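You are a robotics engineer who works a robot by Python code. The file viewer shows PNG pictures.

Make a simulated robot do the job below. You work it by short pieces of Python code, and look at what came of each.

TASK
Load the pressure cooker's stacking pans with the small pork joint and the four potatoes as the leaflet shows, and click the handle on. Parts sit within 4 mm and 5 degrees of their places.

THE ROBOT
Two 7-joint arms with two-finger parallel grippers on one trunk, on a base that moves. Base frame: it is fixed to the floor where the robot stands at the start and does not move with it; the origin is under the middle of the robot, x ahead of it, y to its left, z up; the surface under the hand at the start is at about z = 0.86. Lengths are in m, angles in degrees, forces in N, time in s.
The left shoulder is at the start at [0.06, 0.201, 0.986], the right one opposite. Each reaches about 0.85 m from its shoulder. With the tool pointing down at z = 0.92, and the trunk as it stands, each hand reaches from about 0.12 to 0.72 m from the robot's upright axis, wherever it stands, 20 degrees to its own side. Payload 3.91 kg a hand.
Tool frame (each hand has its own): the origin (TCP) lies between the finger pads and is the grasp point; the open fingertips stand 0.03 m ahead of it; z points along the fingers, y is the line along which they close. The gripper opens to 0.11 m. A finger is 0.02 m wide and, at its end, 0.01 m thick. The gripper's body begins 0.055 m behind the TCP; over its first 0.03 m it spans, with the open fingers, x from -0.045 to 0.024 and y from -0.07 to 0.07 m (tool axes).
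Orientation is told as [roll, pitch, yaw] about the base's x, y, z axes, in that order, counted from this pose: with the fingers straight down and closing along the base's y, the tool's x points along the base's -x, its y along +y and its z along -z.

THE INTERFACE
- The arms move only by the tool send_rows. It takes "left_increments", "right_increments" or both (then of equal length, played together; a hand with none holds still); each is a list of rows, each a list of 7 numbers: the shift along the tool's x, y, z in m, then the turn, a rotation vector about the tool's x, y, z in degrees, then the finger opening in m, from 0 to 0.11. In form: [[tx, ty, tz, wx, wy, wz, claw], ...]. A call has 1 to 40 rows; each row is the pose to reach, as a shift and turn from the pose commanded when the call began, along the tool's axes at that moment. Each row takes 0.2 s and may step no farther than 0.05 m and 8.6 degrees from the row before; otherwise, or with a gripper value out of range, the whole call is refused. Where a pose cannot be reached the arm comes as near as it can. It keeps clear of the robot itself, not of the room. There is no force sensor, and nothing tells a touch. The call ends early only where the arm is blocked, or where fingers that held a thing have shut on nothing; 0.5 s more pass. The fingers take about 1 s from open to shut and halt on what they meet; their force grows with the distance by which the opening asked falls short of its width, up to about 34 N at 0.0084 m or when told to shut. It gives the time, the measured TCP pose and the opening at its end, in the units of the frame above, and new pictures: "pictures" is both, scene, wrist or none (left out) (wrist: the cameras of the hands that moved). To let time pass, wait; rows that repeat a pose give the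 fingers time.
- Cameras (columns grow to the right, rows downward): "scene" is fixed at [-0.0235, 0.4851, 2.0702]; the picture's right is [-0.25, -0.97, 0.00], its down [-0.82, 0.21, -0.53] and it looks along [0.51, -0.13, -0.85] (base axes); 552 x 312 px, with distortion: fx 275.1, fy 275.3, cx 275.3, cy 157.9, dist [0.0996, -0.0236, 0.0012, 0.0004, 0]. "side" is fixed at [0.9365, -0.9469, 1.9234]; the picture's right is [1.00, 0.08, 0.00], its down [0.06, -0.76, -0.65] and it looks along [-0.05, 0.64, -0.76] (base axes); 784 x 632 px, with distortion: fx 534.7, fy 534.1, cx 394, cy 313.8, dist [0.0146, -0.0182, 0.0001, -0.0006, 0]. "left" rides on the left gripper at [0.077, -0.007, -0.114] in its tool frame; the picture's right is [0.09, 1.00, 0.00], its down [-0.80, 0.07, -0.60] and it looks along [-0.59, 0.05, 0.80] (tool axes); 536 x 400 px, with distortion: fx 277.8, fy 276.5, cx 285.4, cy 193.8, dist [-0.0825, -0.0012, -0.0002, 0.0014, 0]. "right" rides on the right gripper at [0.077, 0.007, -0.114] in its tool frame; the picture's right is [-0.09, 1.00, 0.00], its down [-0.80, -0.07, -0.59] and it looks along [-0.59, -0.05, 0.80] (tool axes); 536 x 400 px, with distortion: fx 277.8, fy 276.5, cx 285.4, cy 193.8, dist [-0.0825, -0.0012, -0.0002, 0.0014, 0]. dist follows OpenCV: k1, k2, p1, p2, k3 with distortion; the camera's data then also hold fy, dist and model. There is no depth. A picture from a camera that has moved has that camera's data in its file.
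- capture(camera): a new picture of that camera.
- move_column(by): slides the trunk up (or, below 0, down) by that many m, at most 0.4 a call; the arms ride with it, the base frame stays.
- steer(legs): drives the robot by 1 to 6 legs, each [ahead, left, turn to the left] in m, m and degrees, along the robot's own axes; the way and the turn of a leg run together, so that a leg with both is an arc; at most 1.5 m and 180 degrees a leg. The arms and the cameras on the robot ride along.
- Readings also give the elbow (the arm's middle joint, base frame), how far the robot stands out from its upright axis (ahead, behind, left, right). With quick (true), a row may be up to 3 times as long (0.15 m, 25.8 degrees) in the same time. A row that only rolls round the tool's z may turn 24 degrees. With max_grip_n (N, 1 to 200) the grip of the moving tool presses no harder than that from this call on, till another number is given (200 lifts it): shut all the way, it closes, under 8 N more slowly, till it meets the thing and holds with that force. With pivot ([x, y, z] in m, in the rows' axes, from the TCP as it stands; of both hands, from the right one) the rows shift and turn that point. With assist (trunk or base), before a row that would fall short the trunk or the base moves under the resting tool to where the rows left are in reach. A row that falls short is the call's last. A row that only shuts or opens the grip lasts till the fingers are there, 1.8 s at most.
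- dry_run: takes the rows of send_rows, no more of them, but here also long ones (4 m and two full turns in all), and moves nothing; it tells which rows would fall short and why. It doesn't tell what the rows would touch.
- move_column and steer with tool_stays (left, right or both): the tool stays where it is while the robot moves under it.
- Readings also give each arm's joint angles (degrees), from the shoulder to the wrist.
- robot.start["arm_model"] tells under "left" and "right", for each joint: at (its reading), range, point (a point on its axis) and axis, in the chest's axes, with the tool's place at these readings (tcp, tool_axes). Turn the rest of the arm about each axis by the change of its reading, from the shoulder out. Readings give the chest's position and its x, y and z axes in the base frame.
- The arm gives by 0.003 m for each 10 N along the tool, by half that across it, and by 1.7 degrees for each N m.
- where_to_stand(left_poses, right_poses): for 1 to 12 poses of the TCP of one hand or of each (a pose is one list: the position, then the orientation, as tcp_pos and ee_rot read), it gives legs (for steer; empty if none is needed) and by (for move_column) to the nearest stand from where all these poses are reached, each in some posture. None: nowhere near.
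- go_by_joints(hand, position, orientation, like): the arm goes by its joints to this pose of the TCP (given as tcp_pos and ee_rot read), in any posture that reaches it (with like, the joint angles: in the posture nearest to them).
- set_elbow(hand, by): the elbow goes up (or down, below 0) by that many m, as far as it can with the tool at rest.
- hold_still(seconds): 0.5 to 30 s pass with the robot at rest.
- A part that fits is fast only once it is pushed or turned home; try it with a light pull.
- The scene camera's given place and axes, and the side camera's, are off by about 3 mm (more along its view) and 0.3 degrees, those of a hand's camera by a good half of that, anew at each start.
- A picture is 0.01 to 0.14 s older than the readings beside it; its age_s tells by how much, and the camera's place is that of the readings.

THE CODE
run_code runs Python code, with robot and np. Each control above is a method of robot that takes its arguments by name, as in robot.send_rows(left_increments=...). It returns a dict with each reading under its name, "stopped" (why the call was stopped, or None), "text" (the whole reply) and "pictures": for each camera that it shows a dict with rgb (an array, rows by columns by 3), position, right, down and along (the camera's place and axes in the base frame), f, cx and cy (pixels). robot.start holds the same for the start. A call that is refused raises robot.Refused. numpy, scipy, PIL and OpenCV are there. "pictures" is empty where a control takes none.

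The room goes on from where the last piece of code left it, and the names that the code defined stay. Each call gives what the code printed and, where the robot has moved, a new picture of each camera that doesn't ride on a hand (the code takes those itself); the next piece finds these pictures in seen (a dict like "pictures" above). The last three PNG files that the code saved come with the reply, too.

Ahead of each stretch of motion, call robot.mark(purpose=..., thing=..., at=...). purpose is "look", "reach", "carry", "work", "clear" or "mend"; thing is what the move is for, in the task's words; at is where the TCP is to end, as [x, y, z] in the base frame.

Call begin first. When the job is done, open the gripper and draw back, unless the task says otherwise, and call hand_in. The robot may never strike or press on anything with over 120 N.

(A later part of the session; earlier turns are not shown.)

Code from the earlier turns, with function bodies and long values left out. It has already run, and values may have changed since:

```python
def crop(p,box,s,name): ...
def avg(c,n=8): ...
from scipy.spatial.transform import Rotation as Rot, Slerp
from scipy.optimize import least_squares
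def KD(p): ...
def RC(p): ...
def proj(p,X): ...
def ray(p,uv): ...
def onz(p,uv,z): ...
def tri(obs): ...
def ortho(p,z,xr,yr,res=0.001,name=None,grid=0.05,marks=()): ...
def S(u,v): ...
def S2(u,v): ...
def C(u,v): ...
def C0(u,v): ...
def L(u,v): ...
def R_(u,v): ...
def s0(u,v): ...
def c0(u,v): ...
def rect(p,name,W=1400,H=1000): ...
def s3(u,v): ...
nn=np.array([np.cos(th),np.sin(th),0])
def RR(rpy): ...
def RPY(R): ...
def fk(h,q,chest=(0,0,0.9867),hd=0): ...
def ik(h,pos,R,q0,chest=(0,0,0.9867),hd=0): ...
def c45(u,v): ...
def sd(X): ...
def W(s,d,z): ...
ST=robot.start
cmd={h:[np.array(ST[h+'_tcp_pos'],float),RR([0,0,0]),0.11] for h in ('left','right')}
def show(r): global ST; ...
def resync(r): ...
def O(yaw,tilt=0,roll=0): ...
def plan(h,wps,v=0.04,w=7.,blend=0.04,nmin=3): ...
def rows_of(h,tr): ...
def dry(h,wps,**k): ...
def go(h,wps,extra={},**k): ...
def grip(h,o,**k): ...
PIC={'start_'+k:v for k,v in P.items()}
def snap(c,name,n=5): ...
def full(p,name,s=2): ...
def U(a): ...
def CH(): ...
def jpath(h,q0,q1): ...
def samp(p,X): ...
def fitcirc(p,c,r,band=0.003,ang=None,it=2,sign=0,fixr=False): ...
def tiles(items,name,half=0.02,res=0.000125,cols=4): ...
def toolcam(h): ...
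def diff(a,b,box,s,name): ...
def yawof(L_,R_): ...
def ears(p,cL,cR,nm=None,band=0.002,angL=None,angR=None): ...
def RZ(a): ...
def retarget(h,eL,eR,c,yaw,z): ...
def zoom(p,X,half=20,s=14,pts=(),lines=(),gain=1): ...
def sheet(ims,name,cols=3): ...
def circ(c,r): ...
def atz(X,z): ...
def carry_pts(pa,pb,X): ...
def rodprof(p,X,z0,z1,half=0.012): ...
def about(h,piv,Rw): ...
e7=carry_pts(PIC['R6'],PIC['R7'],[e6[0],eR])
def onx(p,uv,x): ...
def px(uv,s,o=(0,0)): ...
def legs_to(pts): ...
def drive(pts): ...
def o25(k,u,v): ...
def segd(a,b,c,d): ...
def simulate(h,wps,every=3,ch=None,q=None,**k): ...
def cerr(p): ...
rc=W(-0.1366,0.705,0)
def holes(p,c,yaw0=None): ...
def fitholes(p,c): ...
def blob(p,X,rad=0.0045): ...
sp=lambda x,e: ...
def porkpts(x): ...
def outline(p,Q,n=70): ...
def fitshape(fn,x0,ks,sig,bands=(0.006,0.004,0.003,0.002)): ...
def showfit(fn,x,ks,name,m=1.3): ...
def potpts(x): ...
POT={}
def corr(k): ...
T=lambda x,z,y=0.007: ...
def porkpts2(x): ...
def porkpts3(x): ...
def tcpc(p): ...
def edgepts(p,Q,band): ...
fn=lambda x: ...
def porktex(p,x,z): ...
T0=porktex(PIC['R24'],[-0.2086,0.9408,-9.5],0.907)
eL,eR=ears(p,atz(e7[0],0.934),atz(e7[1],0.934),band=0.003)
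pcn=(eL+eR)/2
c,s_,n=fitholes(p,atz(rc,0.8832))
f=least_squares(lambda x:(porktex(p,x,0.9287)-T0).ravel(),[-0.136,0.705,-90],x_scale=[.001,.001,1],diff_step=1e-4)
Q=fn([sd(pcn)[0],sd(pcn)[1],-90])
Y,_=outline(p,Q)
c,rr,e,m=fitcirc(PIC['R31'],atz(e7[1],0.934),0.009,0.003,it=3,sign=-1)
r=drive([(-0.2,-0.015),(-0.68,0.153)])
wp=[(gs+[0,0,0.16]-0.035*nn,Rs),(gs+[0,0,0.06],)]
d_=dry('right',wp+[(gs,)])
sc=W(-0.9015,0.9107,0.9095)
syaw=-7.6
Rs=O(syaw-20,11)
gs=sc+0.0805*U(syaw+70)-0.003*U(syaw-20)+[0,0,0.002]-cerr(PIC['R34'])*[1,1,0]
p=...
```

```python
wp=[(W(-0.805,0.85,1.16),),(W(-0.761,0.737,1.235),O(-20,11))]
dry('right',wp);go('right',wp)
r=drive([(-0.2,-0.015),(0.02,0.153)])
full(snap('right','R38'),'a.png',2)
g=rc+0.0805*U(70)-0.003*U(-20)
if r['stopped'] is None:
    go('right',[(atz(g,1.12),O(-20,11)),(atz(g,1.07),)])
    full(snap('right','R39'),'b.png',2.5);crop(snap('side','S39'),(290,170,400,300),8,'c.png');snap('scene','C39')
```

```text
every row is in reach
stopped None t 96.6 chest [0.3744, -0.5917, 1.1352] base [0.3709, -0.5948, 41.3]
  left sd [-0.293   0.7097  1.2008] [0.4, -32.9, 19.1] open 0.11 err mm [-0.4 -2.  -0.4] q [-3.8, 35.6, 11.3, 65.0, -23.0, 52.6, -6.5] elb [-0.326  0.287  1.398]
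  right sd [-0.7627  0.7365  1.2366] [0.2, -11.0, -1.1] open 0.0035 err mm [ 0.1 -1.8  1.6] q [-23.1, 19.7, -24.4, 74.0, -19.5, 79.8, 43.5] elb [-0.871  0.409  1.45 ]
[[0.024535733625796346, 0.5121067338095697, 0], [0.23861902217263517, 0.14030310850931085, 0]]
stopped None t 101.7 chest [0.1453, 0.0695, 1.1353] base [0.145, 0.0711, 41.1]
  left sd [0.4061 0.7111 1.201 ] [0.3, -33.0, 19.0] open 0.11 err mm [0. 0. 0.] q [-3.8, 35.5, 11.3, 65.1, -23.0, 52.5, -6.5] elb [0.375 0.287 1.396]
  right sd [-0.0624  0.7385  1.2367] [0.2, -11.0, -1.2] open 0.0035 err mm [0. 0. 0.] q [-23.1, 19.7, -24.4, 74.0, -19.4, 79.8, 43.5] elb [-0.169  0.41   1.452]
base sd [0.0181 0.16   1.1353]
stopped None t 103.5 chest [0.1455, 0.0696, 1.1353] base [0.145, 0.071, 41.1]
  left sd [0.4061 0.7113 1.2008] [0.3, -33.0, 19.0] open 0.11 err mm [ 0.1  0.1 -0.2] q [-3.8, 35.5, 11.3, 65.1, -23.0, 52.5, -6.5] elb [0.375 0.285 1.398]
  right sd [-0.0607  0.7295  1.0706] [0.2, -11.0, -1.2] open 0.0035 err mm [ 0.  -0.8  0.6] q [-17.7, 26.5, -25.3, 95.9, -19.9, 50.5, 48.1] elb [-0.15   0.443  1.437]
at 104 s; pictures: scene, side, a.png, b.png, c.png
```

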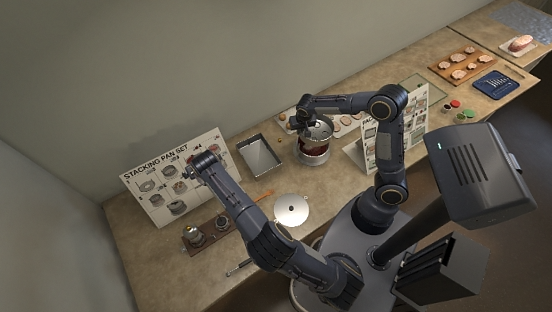

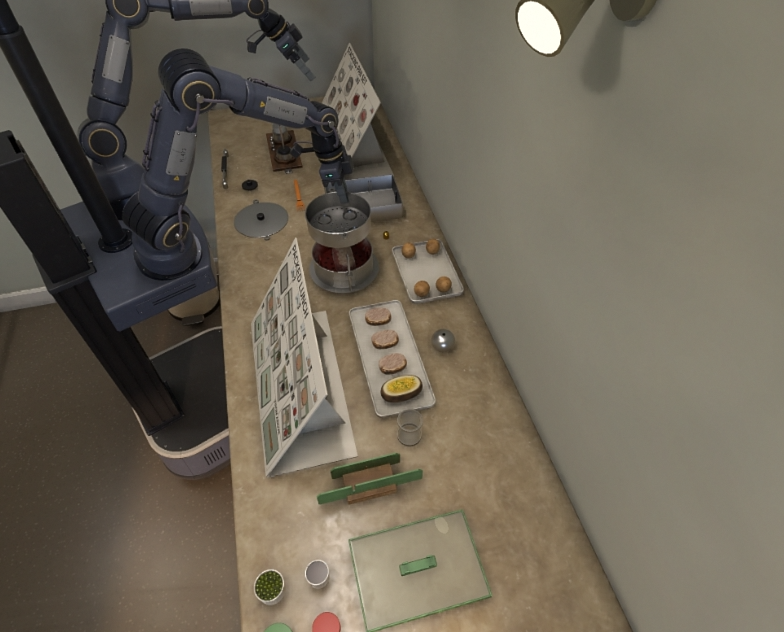

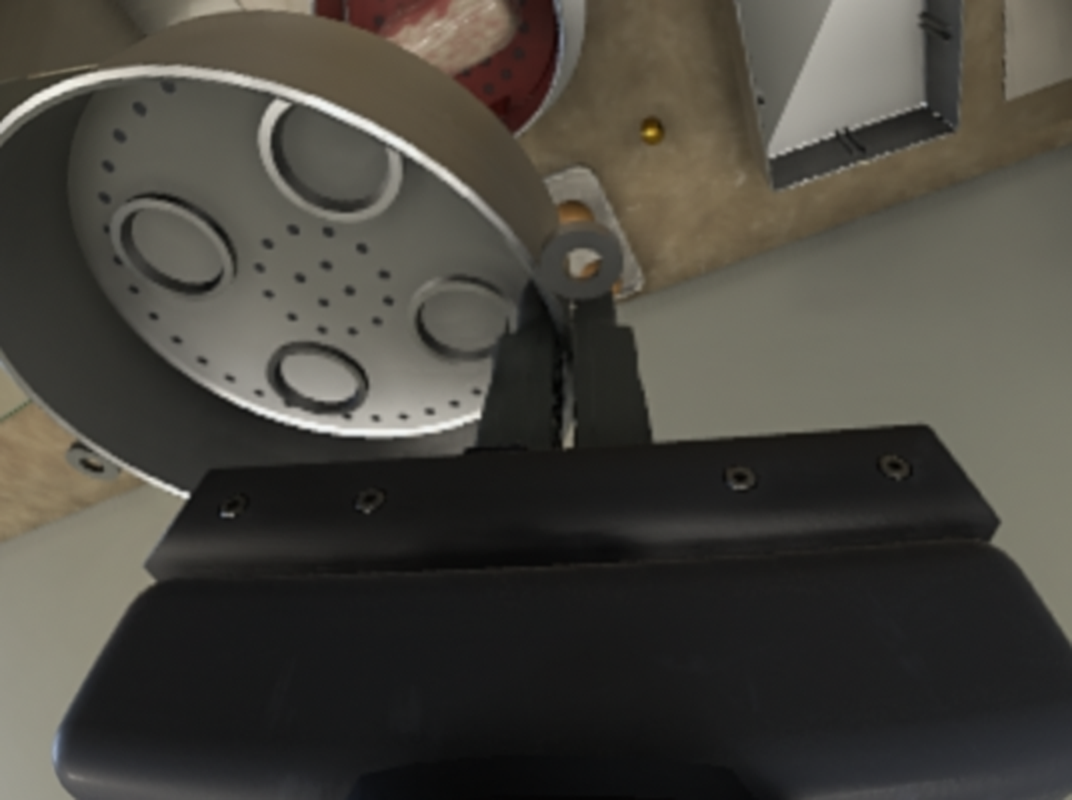

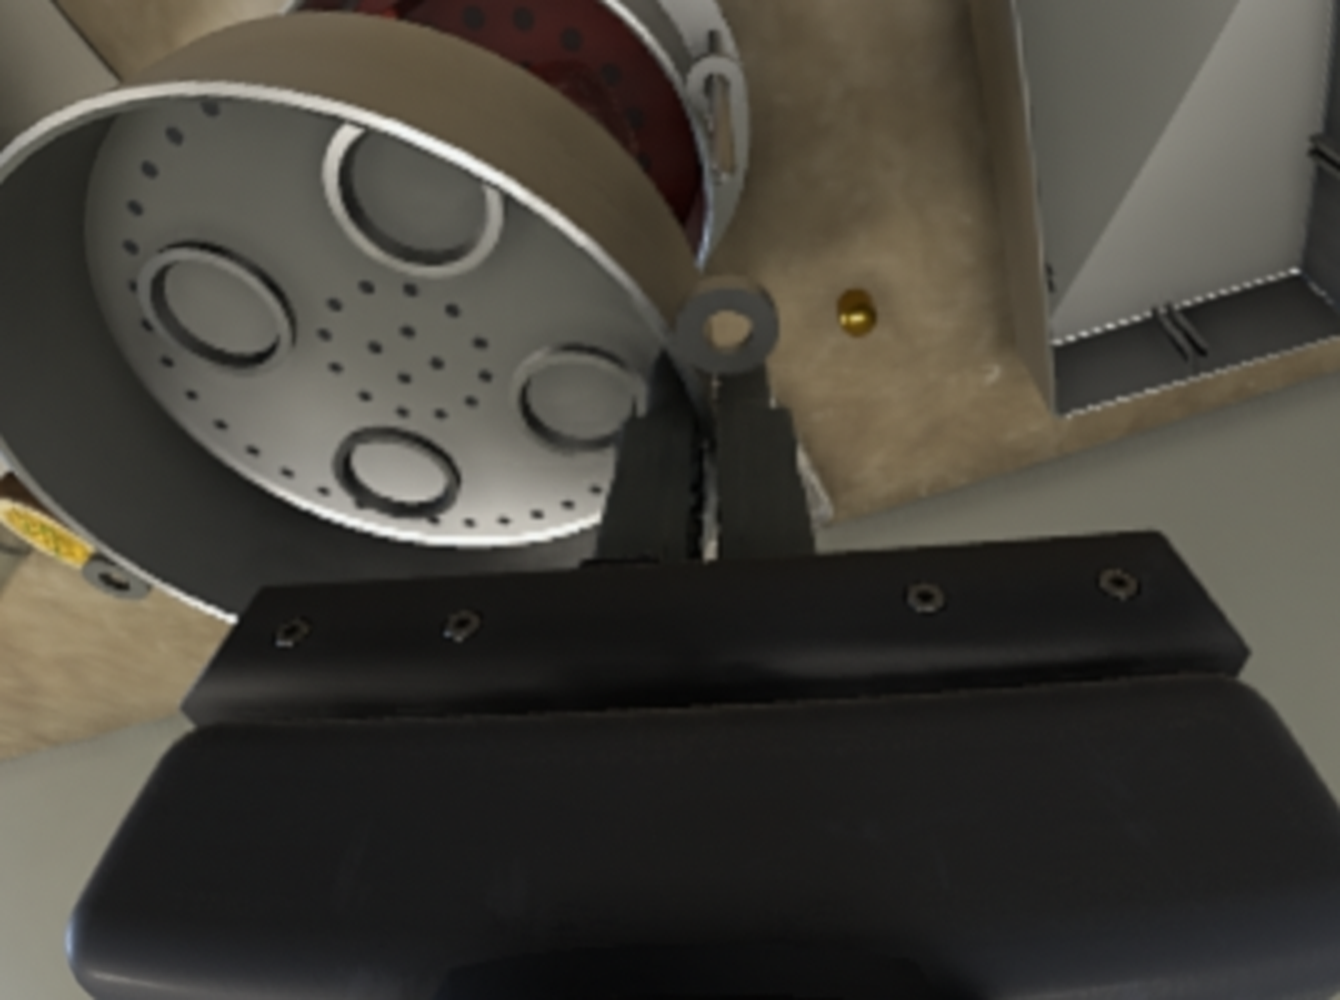

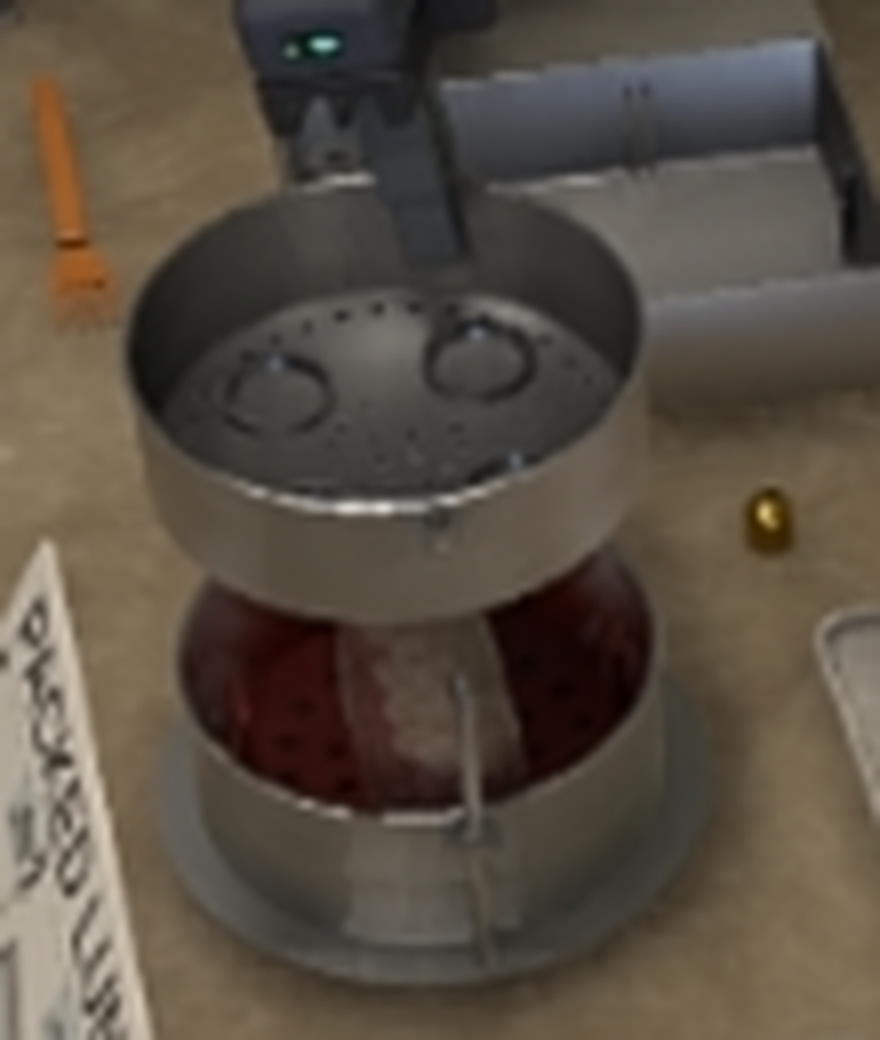

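```python
p5=PIC['R35'];p=PIC['R39']
def earc(p,c,ang=None):
    best=None
    for sg in (1,-1):
        x=fitcirc(p,c,0.009,0.0014,ang=ang,it=3,sign=sg,fixr=True)
        if best is None or x[2]/x[3]<best[2]/best[3]: best=x
    return best
zr=0.9095
eL5=earc(p5,onz(p5,px((576,266),2),zr),np.arange(-110,90,5));eR5=earc(p5,onz(p5,px((92,468),2),zr),np.arange(185,365,5));print(sd(eL5[0]),eL5[2:],sd(eR5[0]),eR5[2:],np.linalg.norm(eL5[0]-eR5[0]),yawof(eL5[0],eR5[0]))
eL5,eR5=eL5[0],eR5[0]
h5=[(134,114),(114,142),(104,172),(100,204),(131,294),(151,321),(174,344),(200,365),(228,382),(264,247),(289,233),(325,235),(358,250),(380,277),(384,303),(373,324),(349,334),(319,333),(289,321),(266,298),(256,272),(297,281),(322,268),(346,294),(321,305),(374,420)]
H5=np.array([blob(p5,x,0.003) for x in onz(p5,px(h5,2),0.862)])
Hc=carry_pts(p5,p,H5);H9=np.array([blob(p,x+0.001*U(100),0.0035) for x in Hc]);print(np.abs(H9-Hc).max())
ec=carry_pts(p5,p,[eL5,eR5])
eL9=earc(p,onz(p,px((728,330),2.5),ec[0][2]),np.arange(0,360,5));eR9=earc(p,onz(p,px((115,578),2.5),ec[1][2]),np.arange(190,370,5));print(eL9[2:],eR9[2:])
Xm=np.vstack([Hc,ec]);uv=proj(p,np.vstack([H9,eL9[0],eR9[0]]));wt=np.r_[np.ones(len(Hc)),3,1.5][:,None]
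piv=tcpc(p)
def xf(x,X): return (X-piv)@Rot.from_rotvec(x[:3]).as_matrix().T+piv+x[3:]
f=least_squares(lambda x:np.r_[((proj(p,xf(x,Xm))-uv)*wt).ravel(),x[5]/0.001],np.zeros(6),loss='soft_l1',f_scale=0.3,x_scale=[.01]*3+[.001]*3);print(np.degrees(f.x[:3]),f.x[3:],np.std(f.fun))
e9=xf(f.x,ec);up=Rot.from_rotvec(f.x[:3]).as_matrix()@RC(p).T@RC(p5)@[0,0,1];print(sd(e9),yawof(*e9),'up',np.degrees(sd(up)[:2]))
lo=fitcirc(p,atz(e7[0],0.934),0.009,0.002,it=3,sign=0,ang=np.arange(60,280,5));print('lower ear',sd(lo[0]),lo[1:],sd(cerr(p)))
ims=[zoom(p,atz(e9[0],0.96),40,6,[atz(e9[0],z) for z in (0.871,0.934,1.002)],[circ(atz(e9[0],0.934),0.009)],1.4)]+[zoom(p,e,24,10,[e],[circ(e,0.009)],1.5) for e in e9]
ims+=[zoom(p5,e,24,10,[e],[circ(e,0.009)],1.5) for e in (eL5,eR5)]+[zoom(PIC[corr('S39')],atz(e9[1],1.0),30,8,[atz(e9[1],z) for z in (0.934,1.002,e9[1][2])],[circ(e9[1],0.009)],1.5)]
sheet(ims,'a.png')
RING5=[fitcirc(PIC['R34'],atz(sc,0.8665)+0.045*U(syaw+a),0.0168,0.0015,it=3)[:3] for a in (45,135,225,315)];print([(sd(x[0]-sc).round(4),x[1:]) for x in RING5])
```

```text
[-0.8109  0.9236  0.9095] (np.float64(0.00016563589031577154), np.int64(40)) [-0.9888  0.8993  0.9095] (np.float64(0.0002273093764324982), np.int64(36)) 0.17959563393063188 -7.7634470298992895
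0.0027662489610458807
(np.float64(0.00039093664605382474), np.int64(63)) (np.float64(0.0003192296520175709), np.int64(36))
[ 0.2784 -0.1439 -0.458 ] [-0.0001  0.0011 -0.0004] 0.18323930835033214
[[-0.046   0.7047  1.0684]
 [-0.2256  0.7027  1.0679]] -0.6262192091476962 up [-0.1739 -0.2463]
lower ear [-0.0469  0.7066  0.934 ] (np.float64(0.010397741287493947), np.float64(0.00023430040920787137), np.int64(44)) [-0.001  -0.0003  0.0008]
[(array([ 0.0283,  0.037 , -0.043 ]), (np.float64(0.01593618891848171), np.float64(0.00017253136102964375))), (array([ 0.0355, -0.0284, -0.043 ]), (np.float64(0.017447572928989828), np.float64(0.00042046984406079665))), (array([-0.0267, -0.0371, -0.043 ]), (np.float64(0.017408857863819054), np.float64(0.0003445783927262108))), (array([-0.037 ,  0.0297, -0.043 ]), (np.float64(0.017410978726514734), np.float64(0.0007262945502901907)))]
at 104 s; pictures: a.png
```

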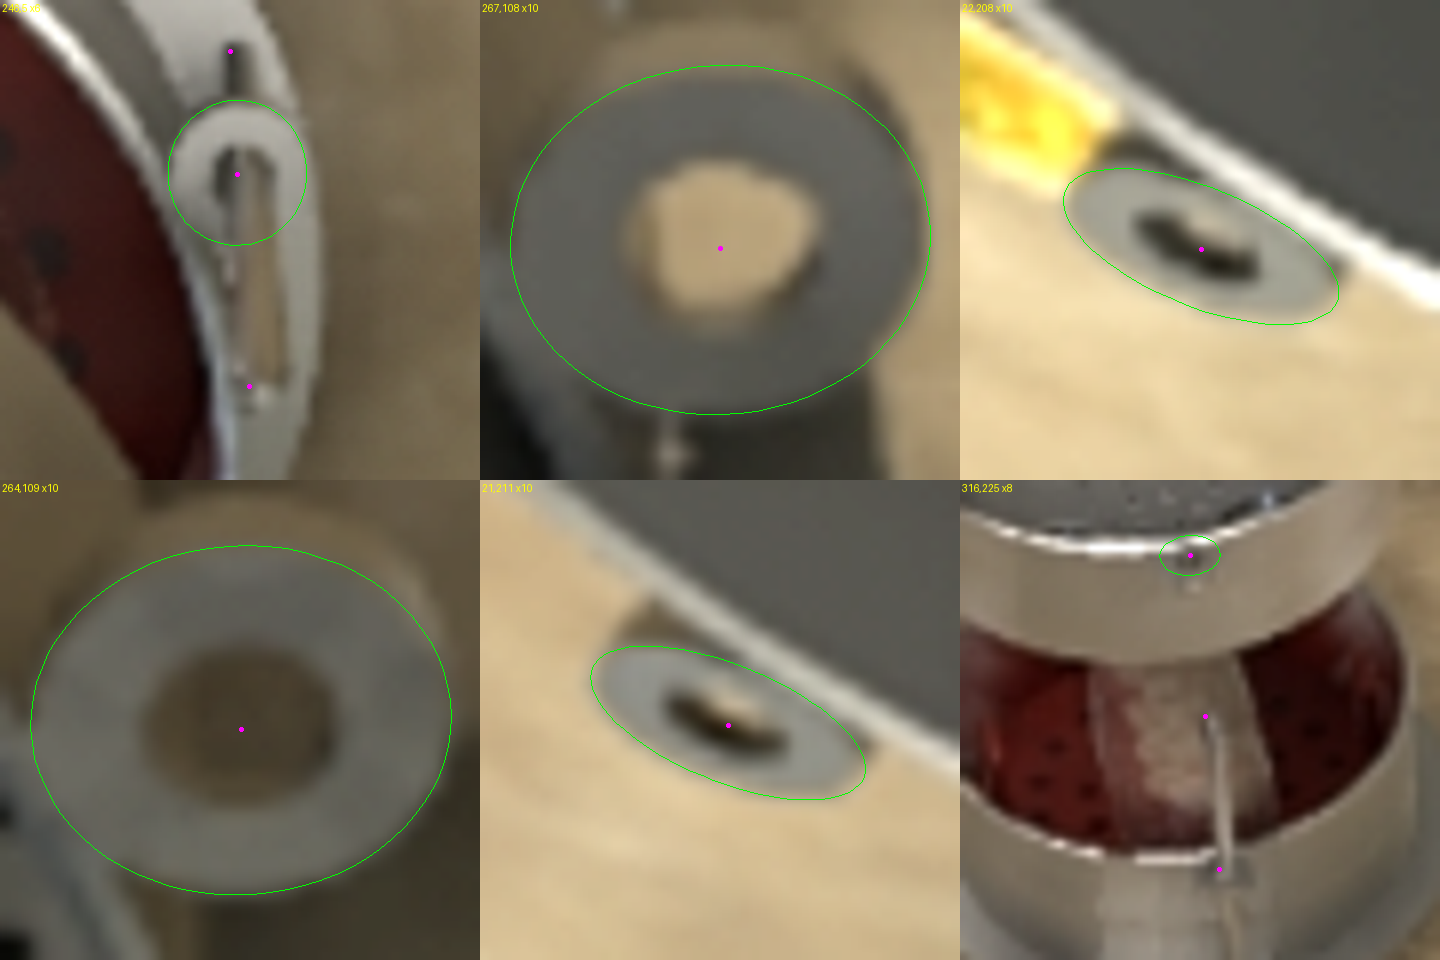

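```python
e9s=p['position']+(e9-p['position'])*1.007;print(sd(e9s))
Rw=RZ(0.55)@Rot.from_rotvec(np.cross(up,[0,0,1])).as_matrix()
g,Rg=about('right',e9s[0]-cerr(p),Rw);g=g+(W(-0.0456,0.7056,0)-e9s[0])*[1,1,0]
go('right',[(atz(g,1.045),Rg),(atz(g,1.012),)],v=0.018,blend=0.01)
p=snap('right','R40');full(p,'b.png',2);snap('side','S40')
e0=carry_pts(PIC['R39'],p,e9s);print(sd(e0),yawof(*e0))
sheet([zoom(p,atz(e0[0],0.98),48,6,[atz(e0[0],z) for z in (0.871,0.934,0.97,1.002)],[circ(atz(e0[0],0.934),0.009),circ(e0[0],0.009)],1.4),zoom(PIC[corr('S40')],atz(e0[1],0.99),18,16,[atz(e0[1],z) for z in (0.95,0.98,e0[1][2])],[circ(e0[1],0.009)],1.5)],'a.png')
```

```text
[[-0.0462  0.7051  1.0677]
 [-0.227   0.7032  1.0672]]
stopped None t 105.0 chest [0.1455, 0.0697, 1.1352] base [0.145, 0.071, 41.1]
  left sd [0.4061 0.7114 1.2007] [0.3, -33.0, 19.0] open 0.11 err mm [ 0.2  0.1 -0.3] q [-3.8, 35.5, 11.3, 65.1, -23.0, 52.5, -6.5] elb [0.375 0.285 1.398]
  right sd [-0.0598  0.7296  1.0113] [-0.4, -10.5, -0.2] open 0.0035 err mm [-0.5 -0.9 -0.7] q [-14.4, 32.6, -25.0, 98.9, -19.6, 41.4, 47.7] elb [-0.13   0.474  1.421]
[[-0.0464  0.7046  1.0086]
 [-0.2273  0.7059  1.0088]] 0.39656431597439146
at 105 s; pictures: scene, side, b.png, a.png
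```

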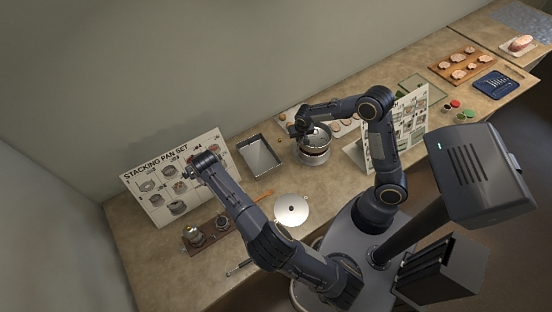

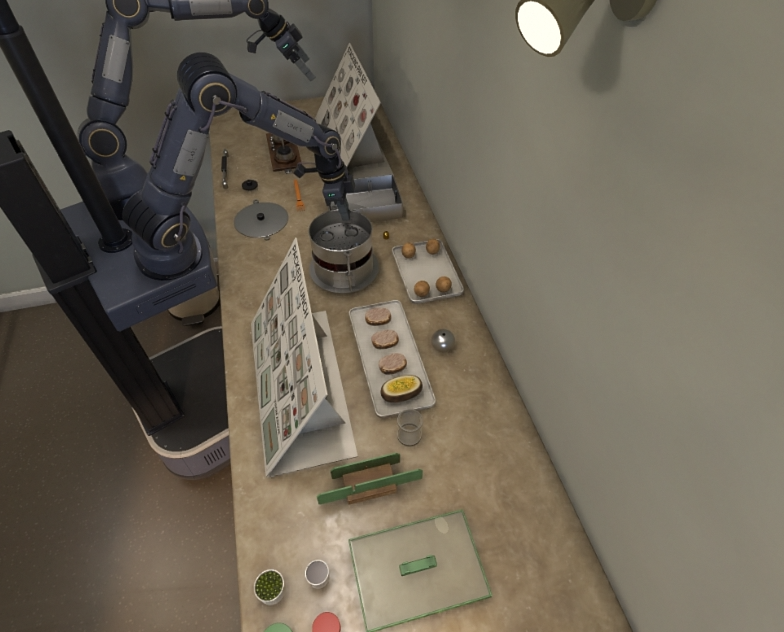

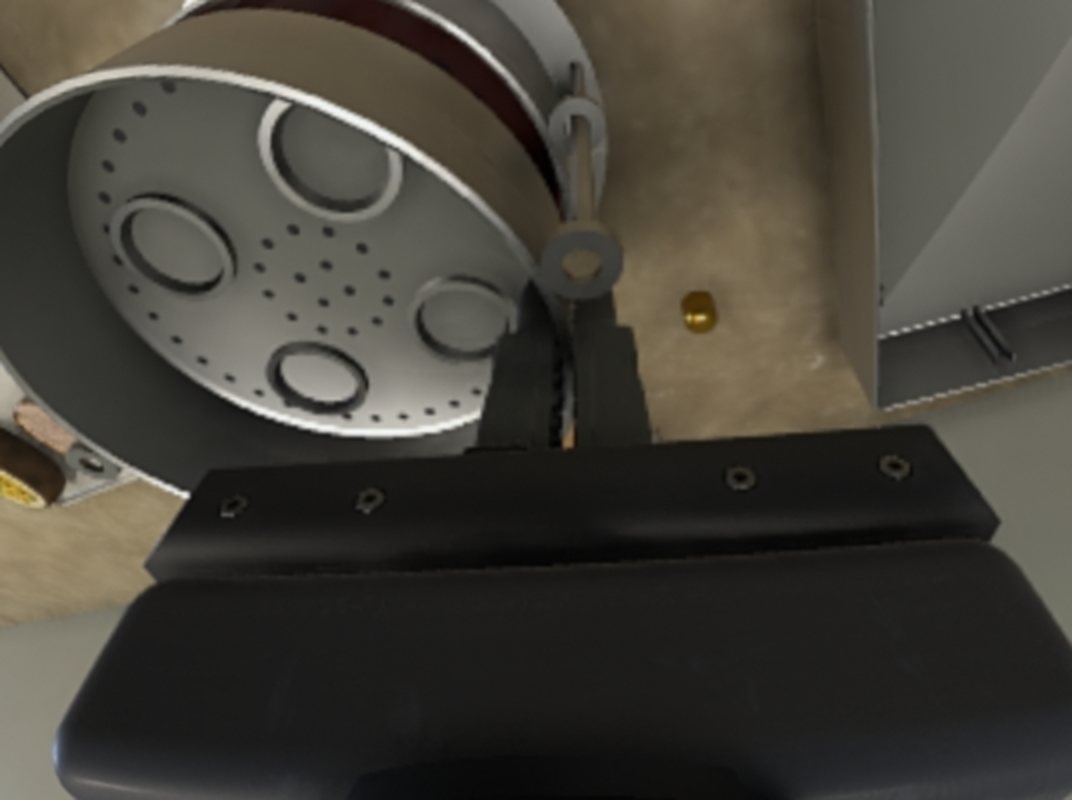

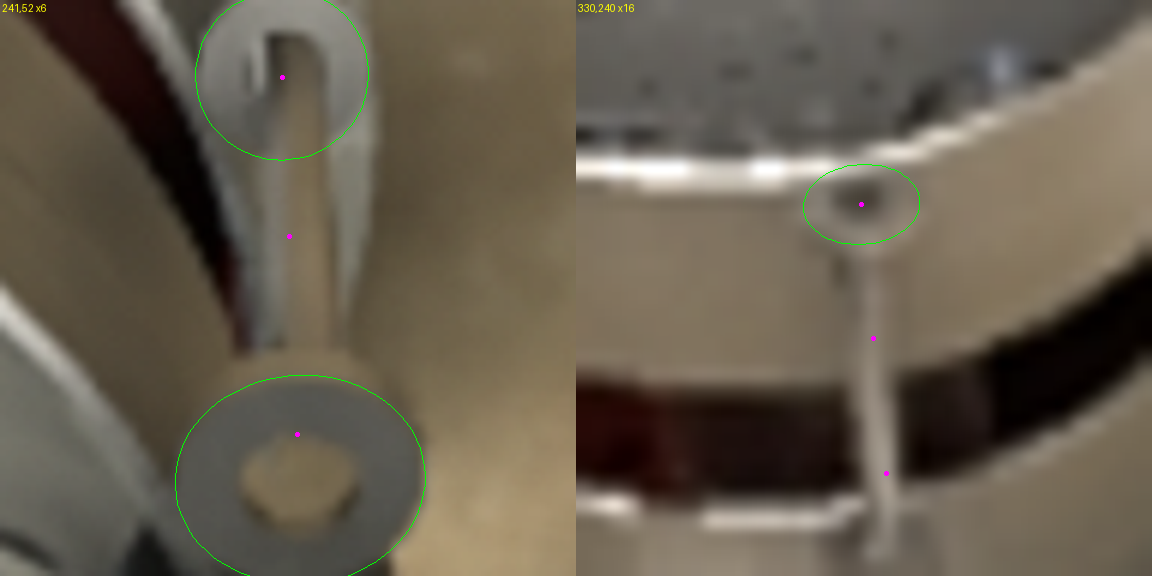

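```python
g,Rg=about('right',e0[0],RZ(-0.1));g=g+W(0.0008,0,0)
go('right',[(atz(g,1.007),Rg),(atz(g,0.9855),)],v=0.008,blend=0.002)
p=snap('right','R41');full(p,'b.png',2.5);crop(snap('side','S41'),(290,170,400,300),8,'c.png')
e1=carry_pts(PIC['R39'],p,e9s);print(sd(e1),yawof(*e1),sd(cerr(p)))
H1=carry_pts(PIC['R39'],p,H9);print(np.median(np.array([blob(p,x,0.003) for x in H1])-H1,0))
```

```text
stopped None t 106.4 chest [0.1456, 0.0697, 1.1353] base [0.145, 0.071, 41.1]
  left sd [0.4062 0.7114 1.2007] [0.3, -33.0, 19.0] open 0.11 err mm [ 0.2  0.2 -0.3] q [-3.8, 35.5, 11.3, 65.1, -23.0, 52.5, -6.5] elb [0.375 0.285 1.398]
  right sd [-0.0589  0.7285  0.9861] [-0.4, -10.6, -0.2] open 0.0035 err mm [-1.5 -1.1  0.6] q [-13.3, 35.6, -25.0, 99.9, -19.5, 37.3, 48.4] elb [-0.124  0.484  1.407]
[[-0.045   0.7052  0.9836]
 [-0.2259  0.7063  0.9838]] 0.358025081445263 [-0.0017 -0.0005  0.0014]
[ 0.  0. -0.]
at 106 s; pictures: scene, side, b.png, c.png
```

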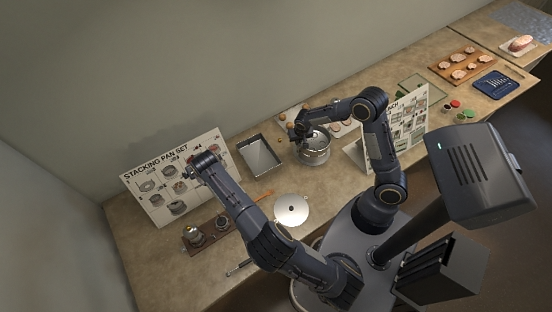

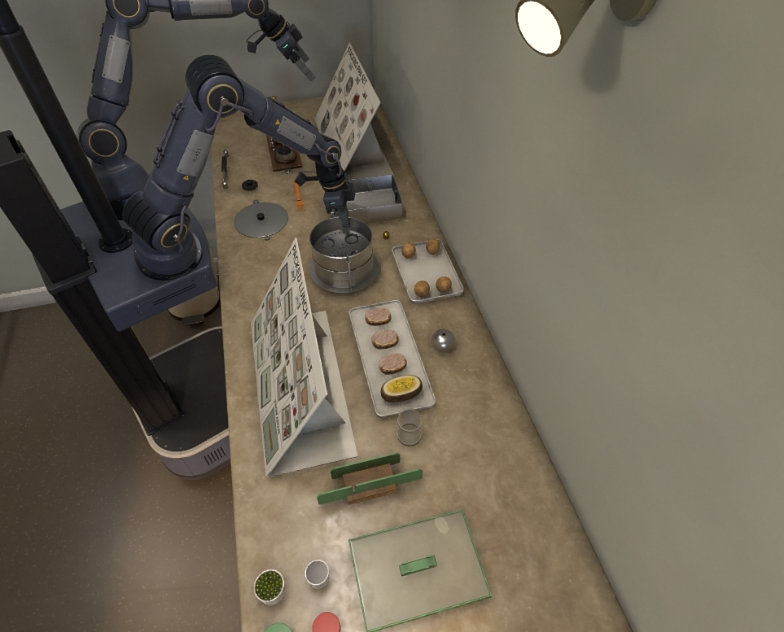

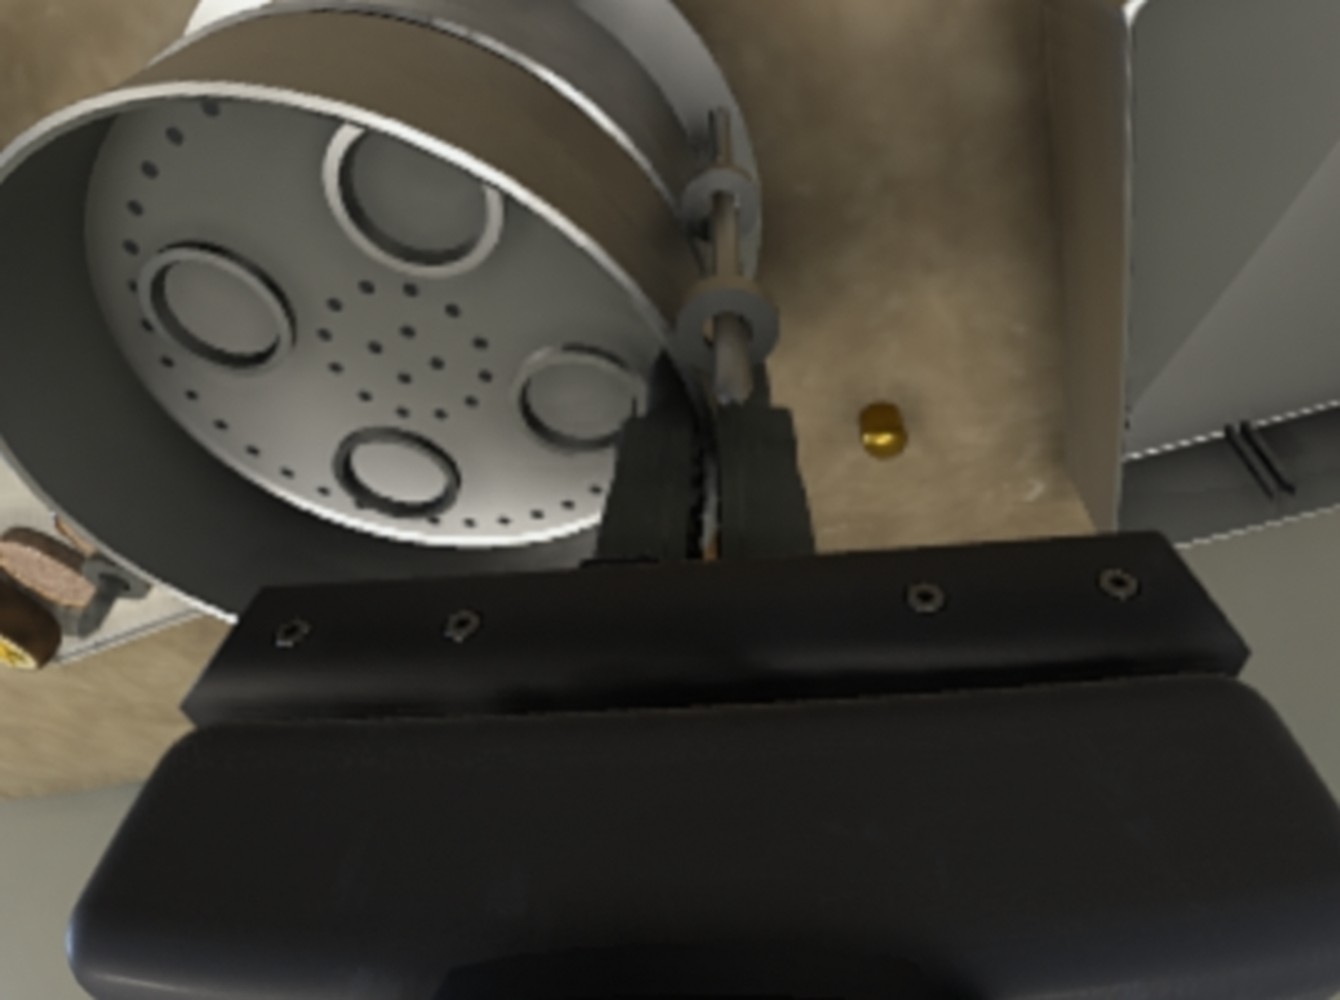

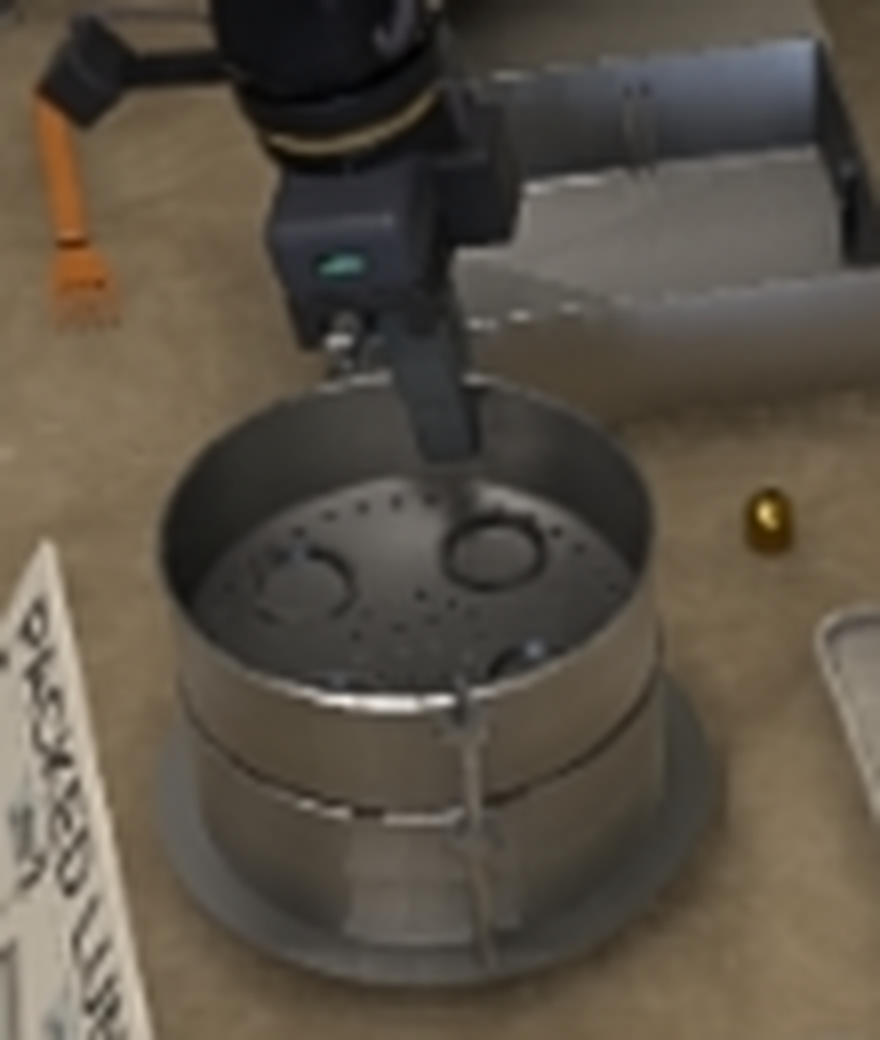

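```python
h='right';tr=[(atz(g,0.9838),Rg,0.0),(atz(g,0.9838),Rg,0.03)]
r=robot.send_rows(right_increments=rows_of(h,tr));cmd[h]=list(tr[-1]);show(r)
p=snap('right','R42');full(p,'a.png',2)
robot.mark(purpose='clear',thing='upper stacking pan',at=W(-0.085,0.725,1.08).tolist())
go('right',[(atz(g,1.045),),(W(-0.085,0.725,1.08),O(-8,8),0.045)],blend=0.015)
p=snap('right','R43');full(p,'b.png',2.5);crop(snap('side','S43'),(290,170,400,300),8,'c.png');snap('scene','C43')
for n,ks_ in (('p1',['R24','R25','R28','R31']),('p2',['R24','R25','R27',corr('S43')]),('p3',['R24','R25','R31','R11']),('p4',['S43c','R10','R11','R31','R28'])):
    POT[n],e=fitshape(potpts,np.r_[POT[n][:3],.04,.04,.045],ks_,[.01]*3+[.002]*3);print(n,POT[n],e)
X,e=tri([o25('R24',312,97),(PIC['R25'],px((103,123),2))]);print('tray corner',sd(X),e)
X,e=tri([o25('R28',1197,90),o25('R31',1094,42)]);print('tray corner',sd(X),e)
```

```text
stopped None t 107.3 chest [0.1454, 0.0697, 1.1352] base [0.145, 0.071, 41.1]
  left sd [0.4063 0.7114 1.2005] [0.3, -33.0, 19.0] open 0.11 err mm [ 0.2  0.3 -0.5] q [-3.8, 35.5, 11.3, 65.1, -23.0, 52.5, -6.5] elb [0.377 0.288 1.399]
  right sd [-0.0587  0.728   0.9831] [-0.1, -10.6, -0.2] open 0.0304 err mm [-2.  -1.1 -0.7] q [-13.2, 35.9, -25.1, 100.0, -19.5, 36.8, 48.6] elb [-0.126  0.488  1.408]
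stopped None t 108.8 chest [0.1453, 0.0694, 1.1353] base [0.145, 0.071, 41.1]
  left sd [0.4061 0.7114 1.2007] [0.3, -33.0, 19.0] open 0.11 err mm [ 0.2  0.1 -0.3] q [-3.8, 35.6, 11.4, 65.0, -23.0, 52.6, -6.5] elb [0.377 0.288 1.399]
  right sd [-0.0854  0.7222  1.0796] [-0.1, -8.1, 11.3] open 0.0432 err mm [-2.5 -1.3 -0.4] q [-11.4, 22.6, -21.5, 96.1, -18.2, 53.2, 30.6] elb [-0.175  0.438  1.436]
p1 [-0.1276  0.8931  0.8819  0.0391  0.0402  0.0516] 0.7039802163042737
p2 [-0.1292  0.9642  0.8823  0.0397  0.042   0.0457] 0.6160646439311108
p3 [-0.2793  0.8891  0.8799  0.0432  0.0418  0.0428] 0.631930512408978
p4 [-0.2797  0.9484  0.8817  0.0429  0.0392  0.0469] 0.5392803710464023
tray corner [-0.3058  0.8567  0.8671] [array([-0.4, -1.1]), array([0.7, 1.4])]
tray corner [-0.0968  0.8538  0.869 ] [array([-0.1,  0.1]), array([ 0. , -0.1])]
at 109 s; pictures: scene, side, a.png, b.png, c.png
```

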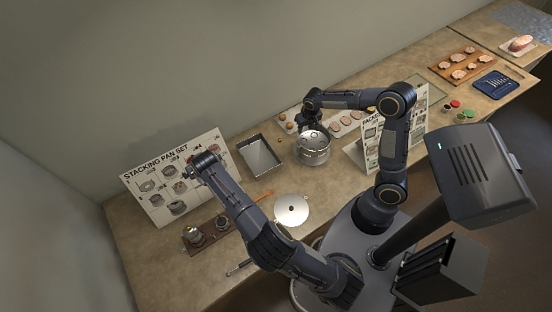

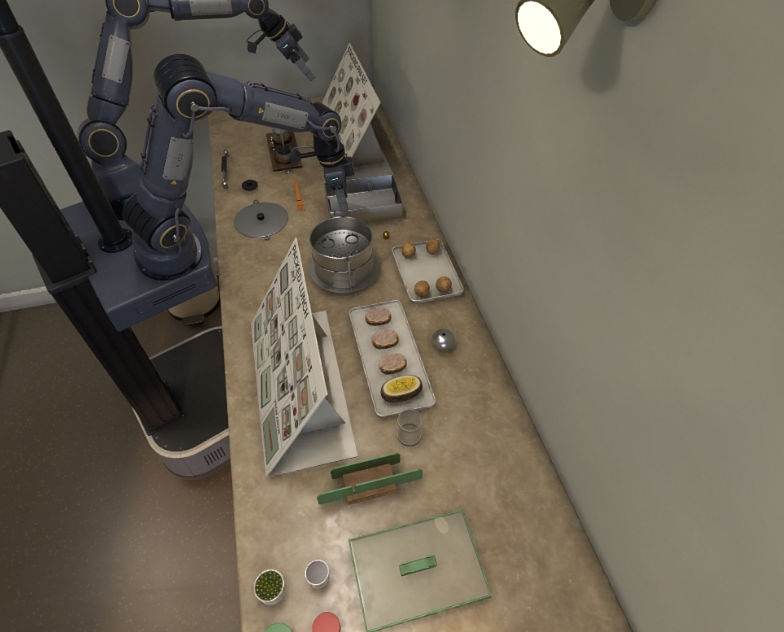

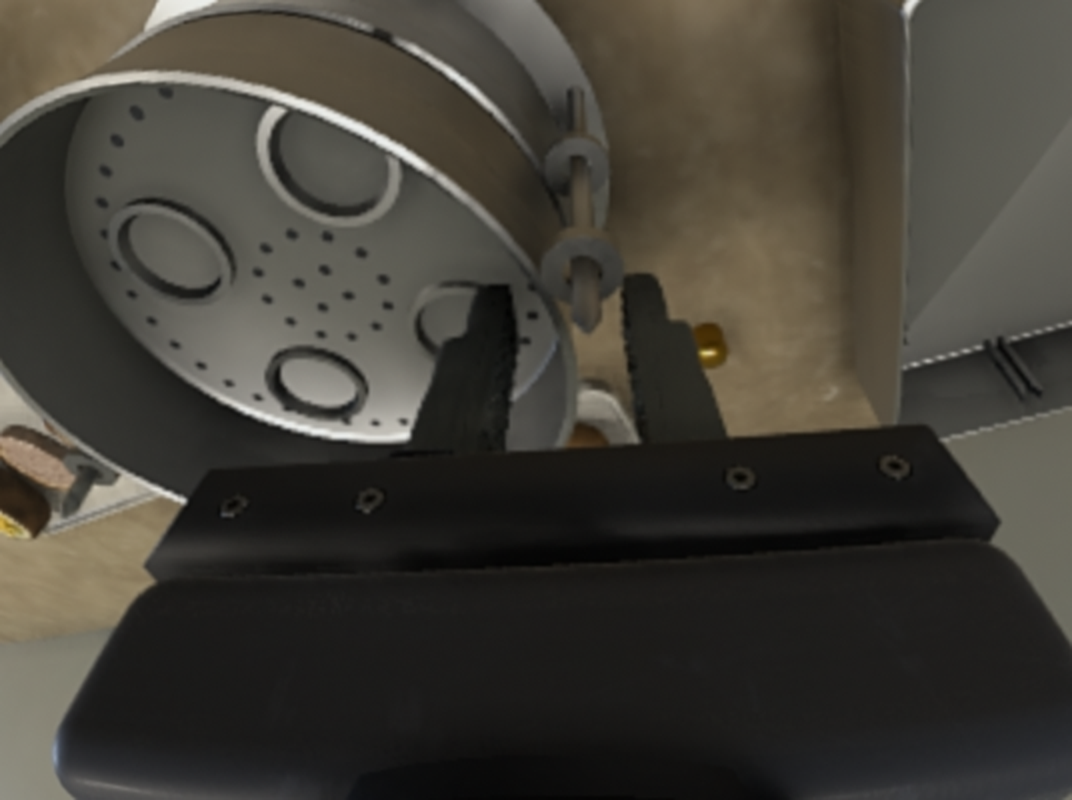

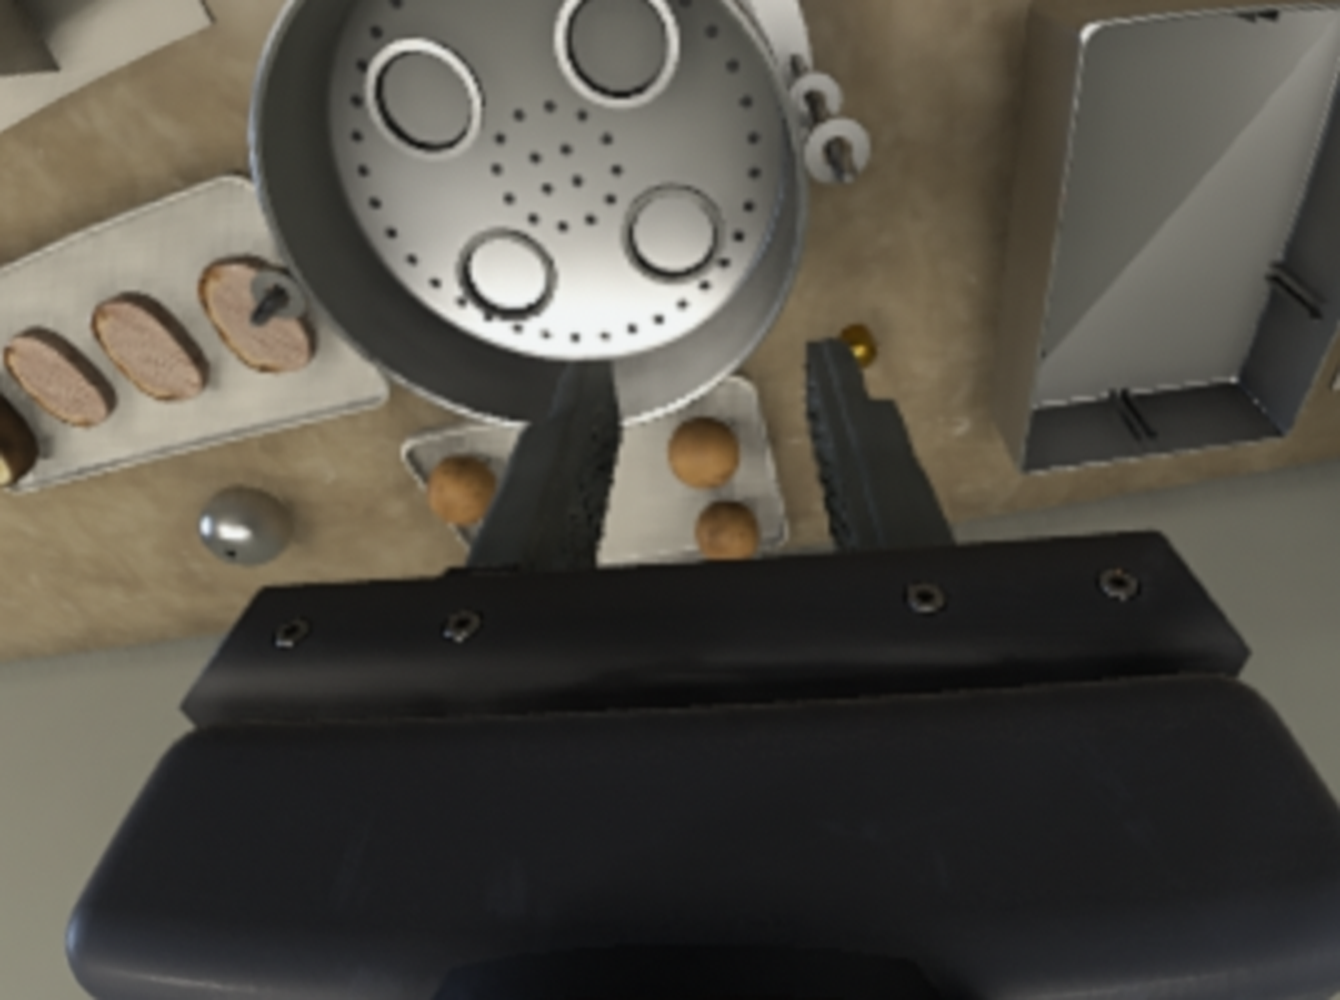

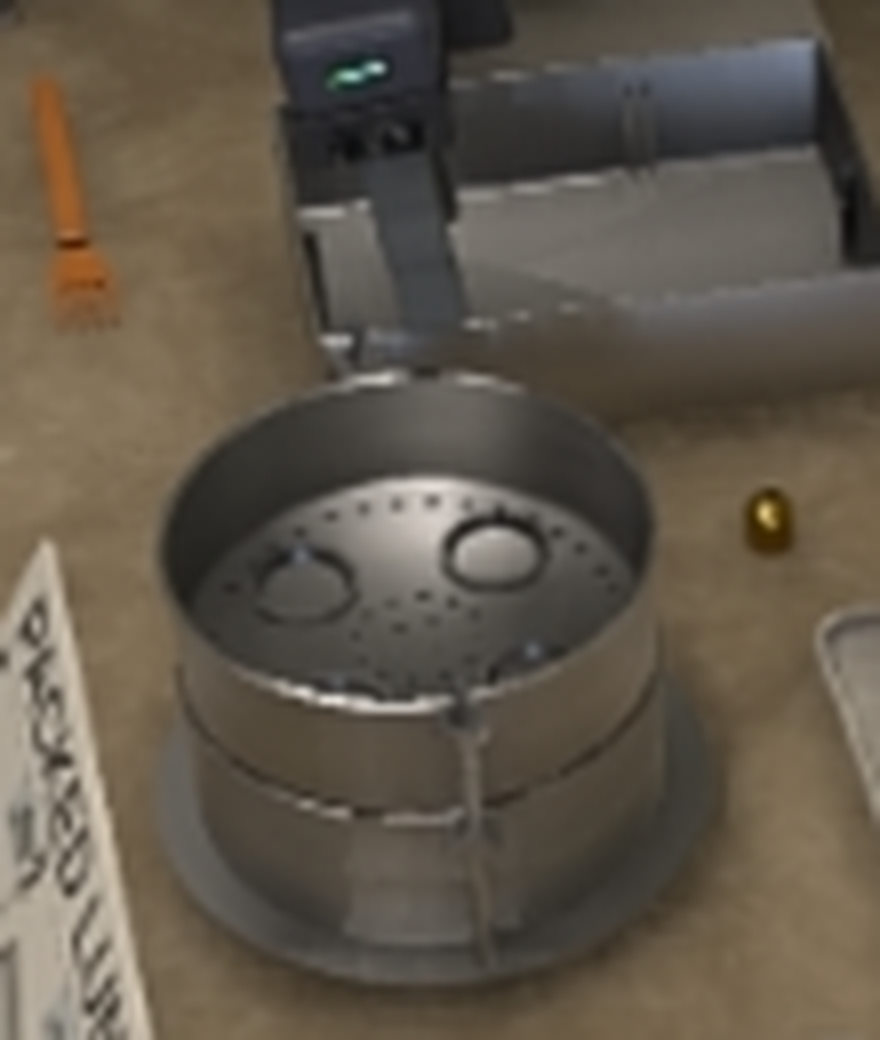

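```python
p=PIC['R43']
eL=earc(p,atz(e1[0],0.984));eR=earc(p,atz(e1[1],0.984));print(sd(eL[0]),sd(eR[0]),eL[2:],eR[2:])
Hs=np.array([blob(p,x,0.003) for x in onz(p,px([(549,106),(582,115),(607,138),(617,169),(611,199),(591,219),(562,226),(534,219),(509,198),(497,169),(500,138),(519,115)],2.5),0.937)]);stc=Hs.mean(0);print('steamer centre',sd(stc),sd(cerr(p)))
items=[]
for a in (45,-45,135,-135):
    c,rr,e,m=fitcirc(p,atz(stc,0.9405)+0.046*U(a),0.0173,0.0012,it=3,fixr=True);print(a,sd(c-stc),e,m);items.append((p,c,rr))
tiles(items,'c.png',0.025,0.00016)
stc=W(-0.1358,0.7056,0.937)
def potX(n): return W(POT[n][0],POT[n][1],0.8825)
def reach_pot(n,yaw,tilt,pre=()):
    global Rq,gq,zo
    Rq=O(yaw,tilt);zo=0.021+0.002*tilt/15;gq=potX(n)-Rq[:,2]*zo
    wp=list(pre)+[(atz(gq,1.05)-0.05*nn,Rq,0.056),(gq+[0,0,0.055],)]
    simulate('right',wp+[(gq,)],every=100);d_=dry('right',wp+[(gq,)])
    assert 'every row' in d_['text']
    robot.mark(purpose='reach',thing='potato',at=gq.tolist())
    go('right',wp,blend=0.025)
    p=snap('right','H'+n);full(p,'a.png',2)
    fn=lambda x:potpts([x[0],x[1],0.8825,x[2],x[2],0.045])
    x,e=fitshape(fn,[POT[n][0],POT[n][1],0.041],['H'+n],[.01]*3,bands=(0.004,0.002,0.002));print(n,x,e,'was',POT[n][:2],'cerr',sd(cerr(p)))
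    showfit(fn,x,['H'+n],'b.png');return x
xh=reach_pot('p2',30,15)
```

```text
[-0.0455  0.7043  0.984 ] [-0.2261  0.705   0.984 ] (np.float64(9.93790608181059e-05), np.int64(53)) (np.float64(0.00012462130744568187), np.int64(34))
steamer centre [-0.136   0.7047  0.937 ] [-0.0016 -0.0023 -0.0002]
45 [0.0306 0.0314 0.0035] 0.0005752000220733602 60
-45 [-0.0331  0.0346  0.0035] 0.0003603575688167632 60
135 [ 0.0315 -0.0341  0.0035] 0.0004007562499204406 50
-135 [-0.0315 -0.0337  0.0035] 0.00030284872047904414 60
0 [-0.087  0.734  1.079] [-10.  24. -21.  94. -18.  53.  28.] 0.0 elb [-0.174  0.447  1.434] leaf [np.float64(0.291), np.float64(0.264), np.float64(0.239)]
11 [-0.132  0.959  0.905] [ 22.  69.  -4.  33.  -8.  57. -30.] 0.0 elb [-0.177  0.62   1.207] leaf [np.float64(0.128), np.float64(0.134), np.float64(0.351)]
every row is in reach
stopped None t 111.6 chest [0.145, 0.0684, 1.1359] base [0.145, 0.0709, 41.1]
  left sd [0.4057 0.7113 1.201 ] [0.3, -33.0, 19.0] open 0.11 err mm [ 0.3 -0.3  0. ] q [-3.8, 35.4, 11.3, 65.2, -23.0, 52.5, -6.4] elb [0.376 0.29  1.401]
  right sd [-0.1313  0.9582  0.9587] [0.2, -14.8, 48.9] open 0.0546 err mm [-1.   0.5 -1. ] q [20.0, 64.5, -4.5, 32.9, -7.4, 62.5, -29.4] elb [-0.179  0.607  1.236]
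p2 [-0.1288  0.966   0.0408] 0.5397958057842445 was [-0.1292  0.9642] cerr [-0.0014 -0.0003  0.0004]
at 112 s; pictures: scene, side, c.png, a.png, b.png
```

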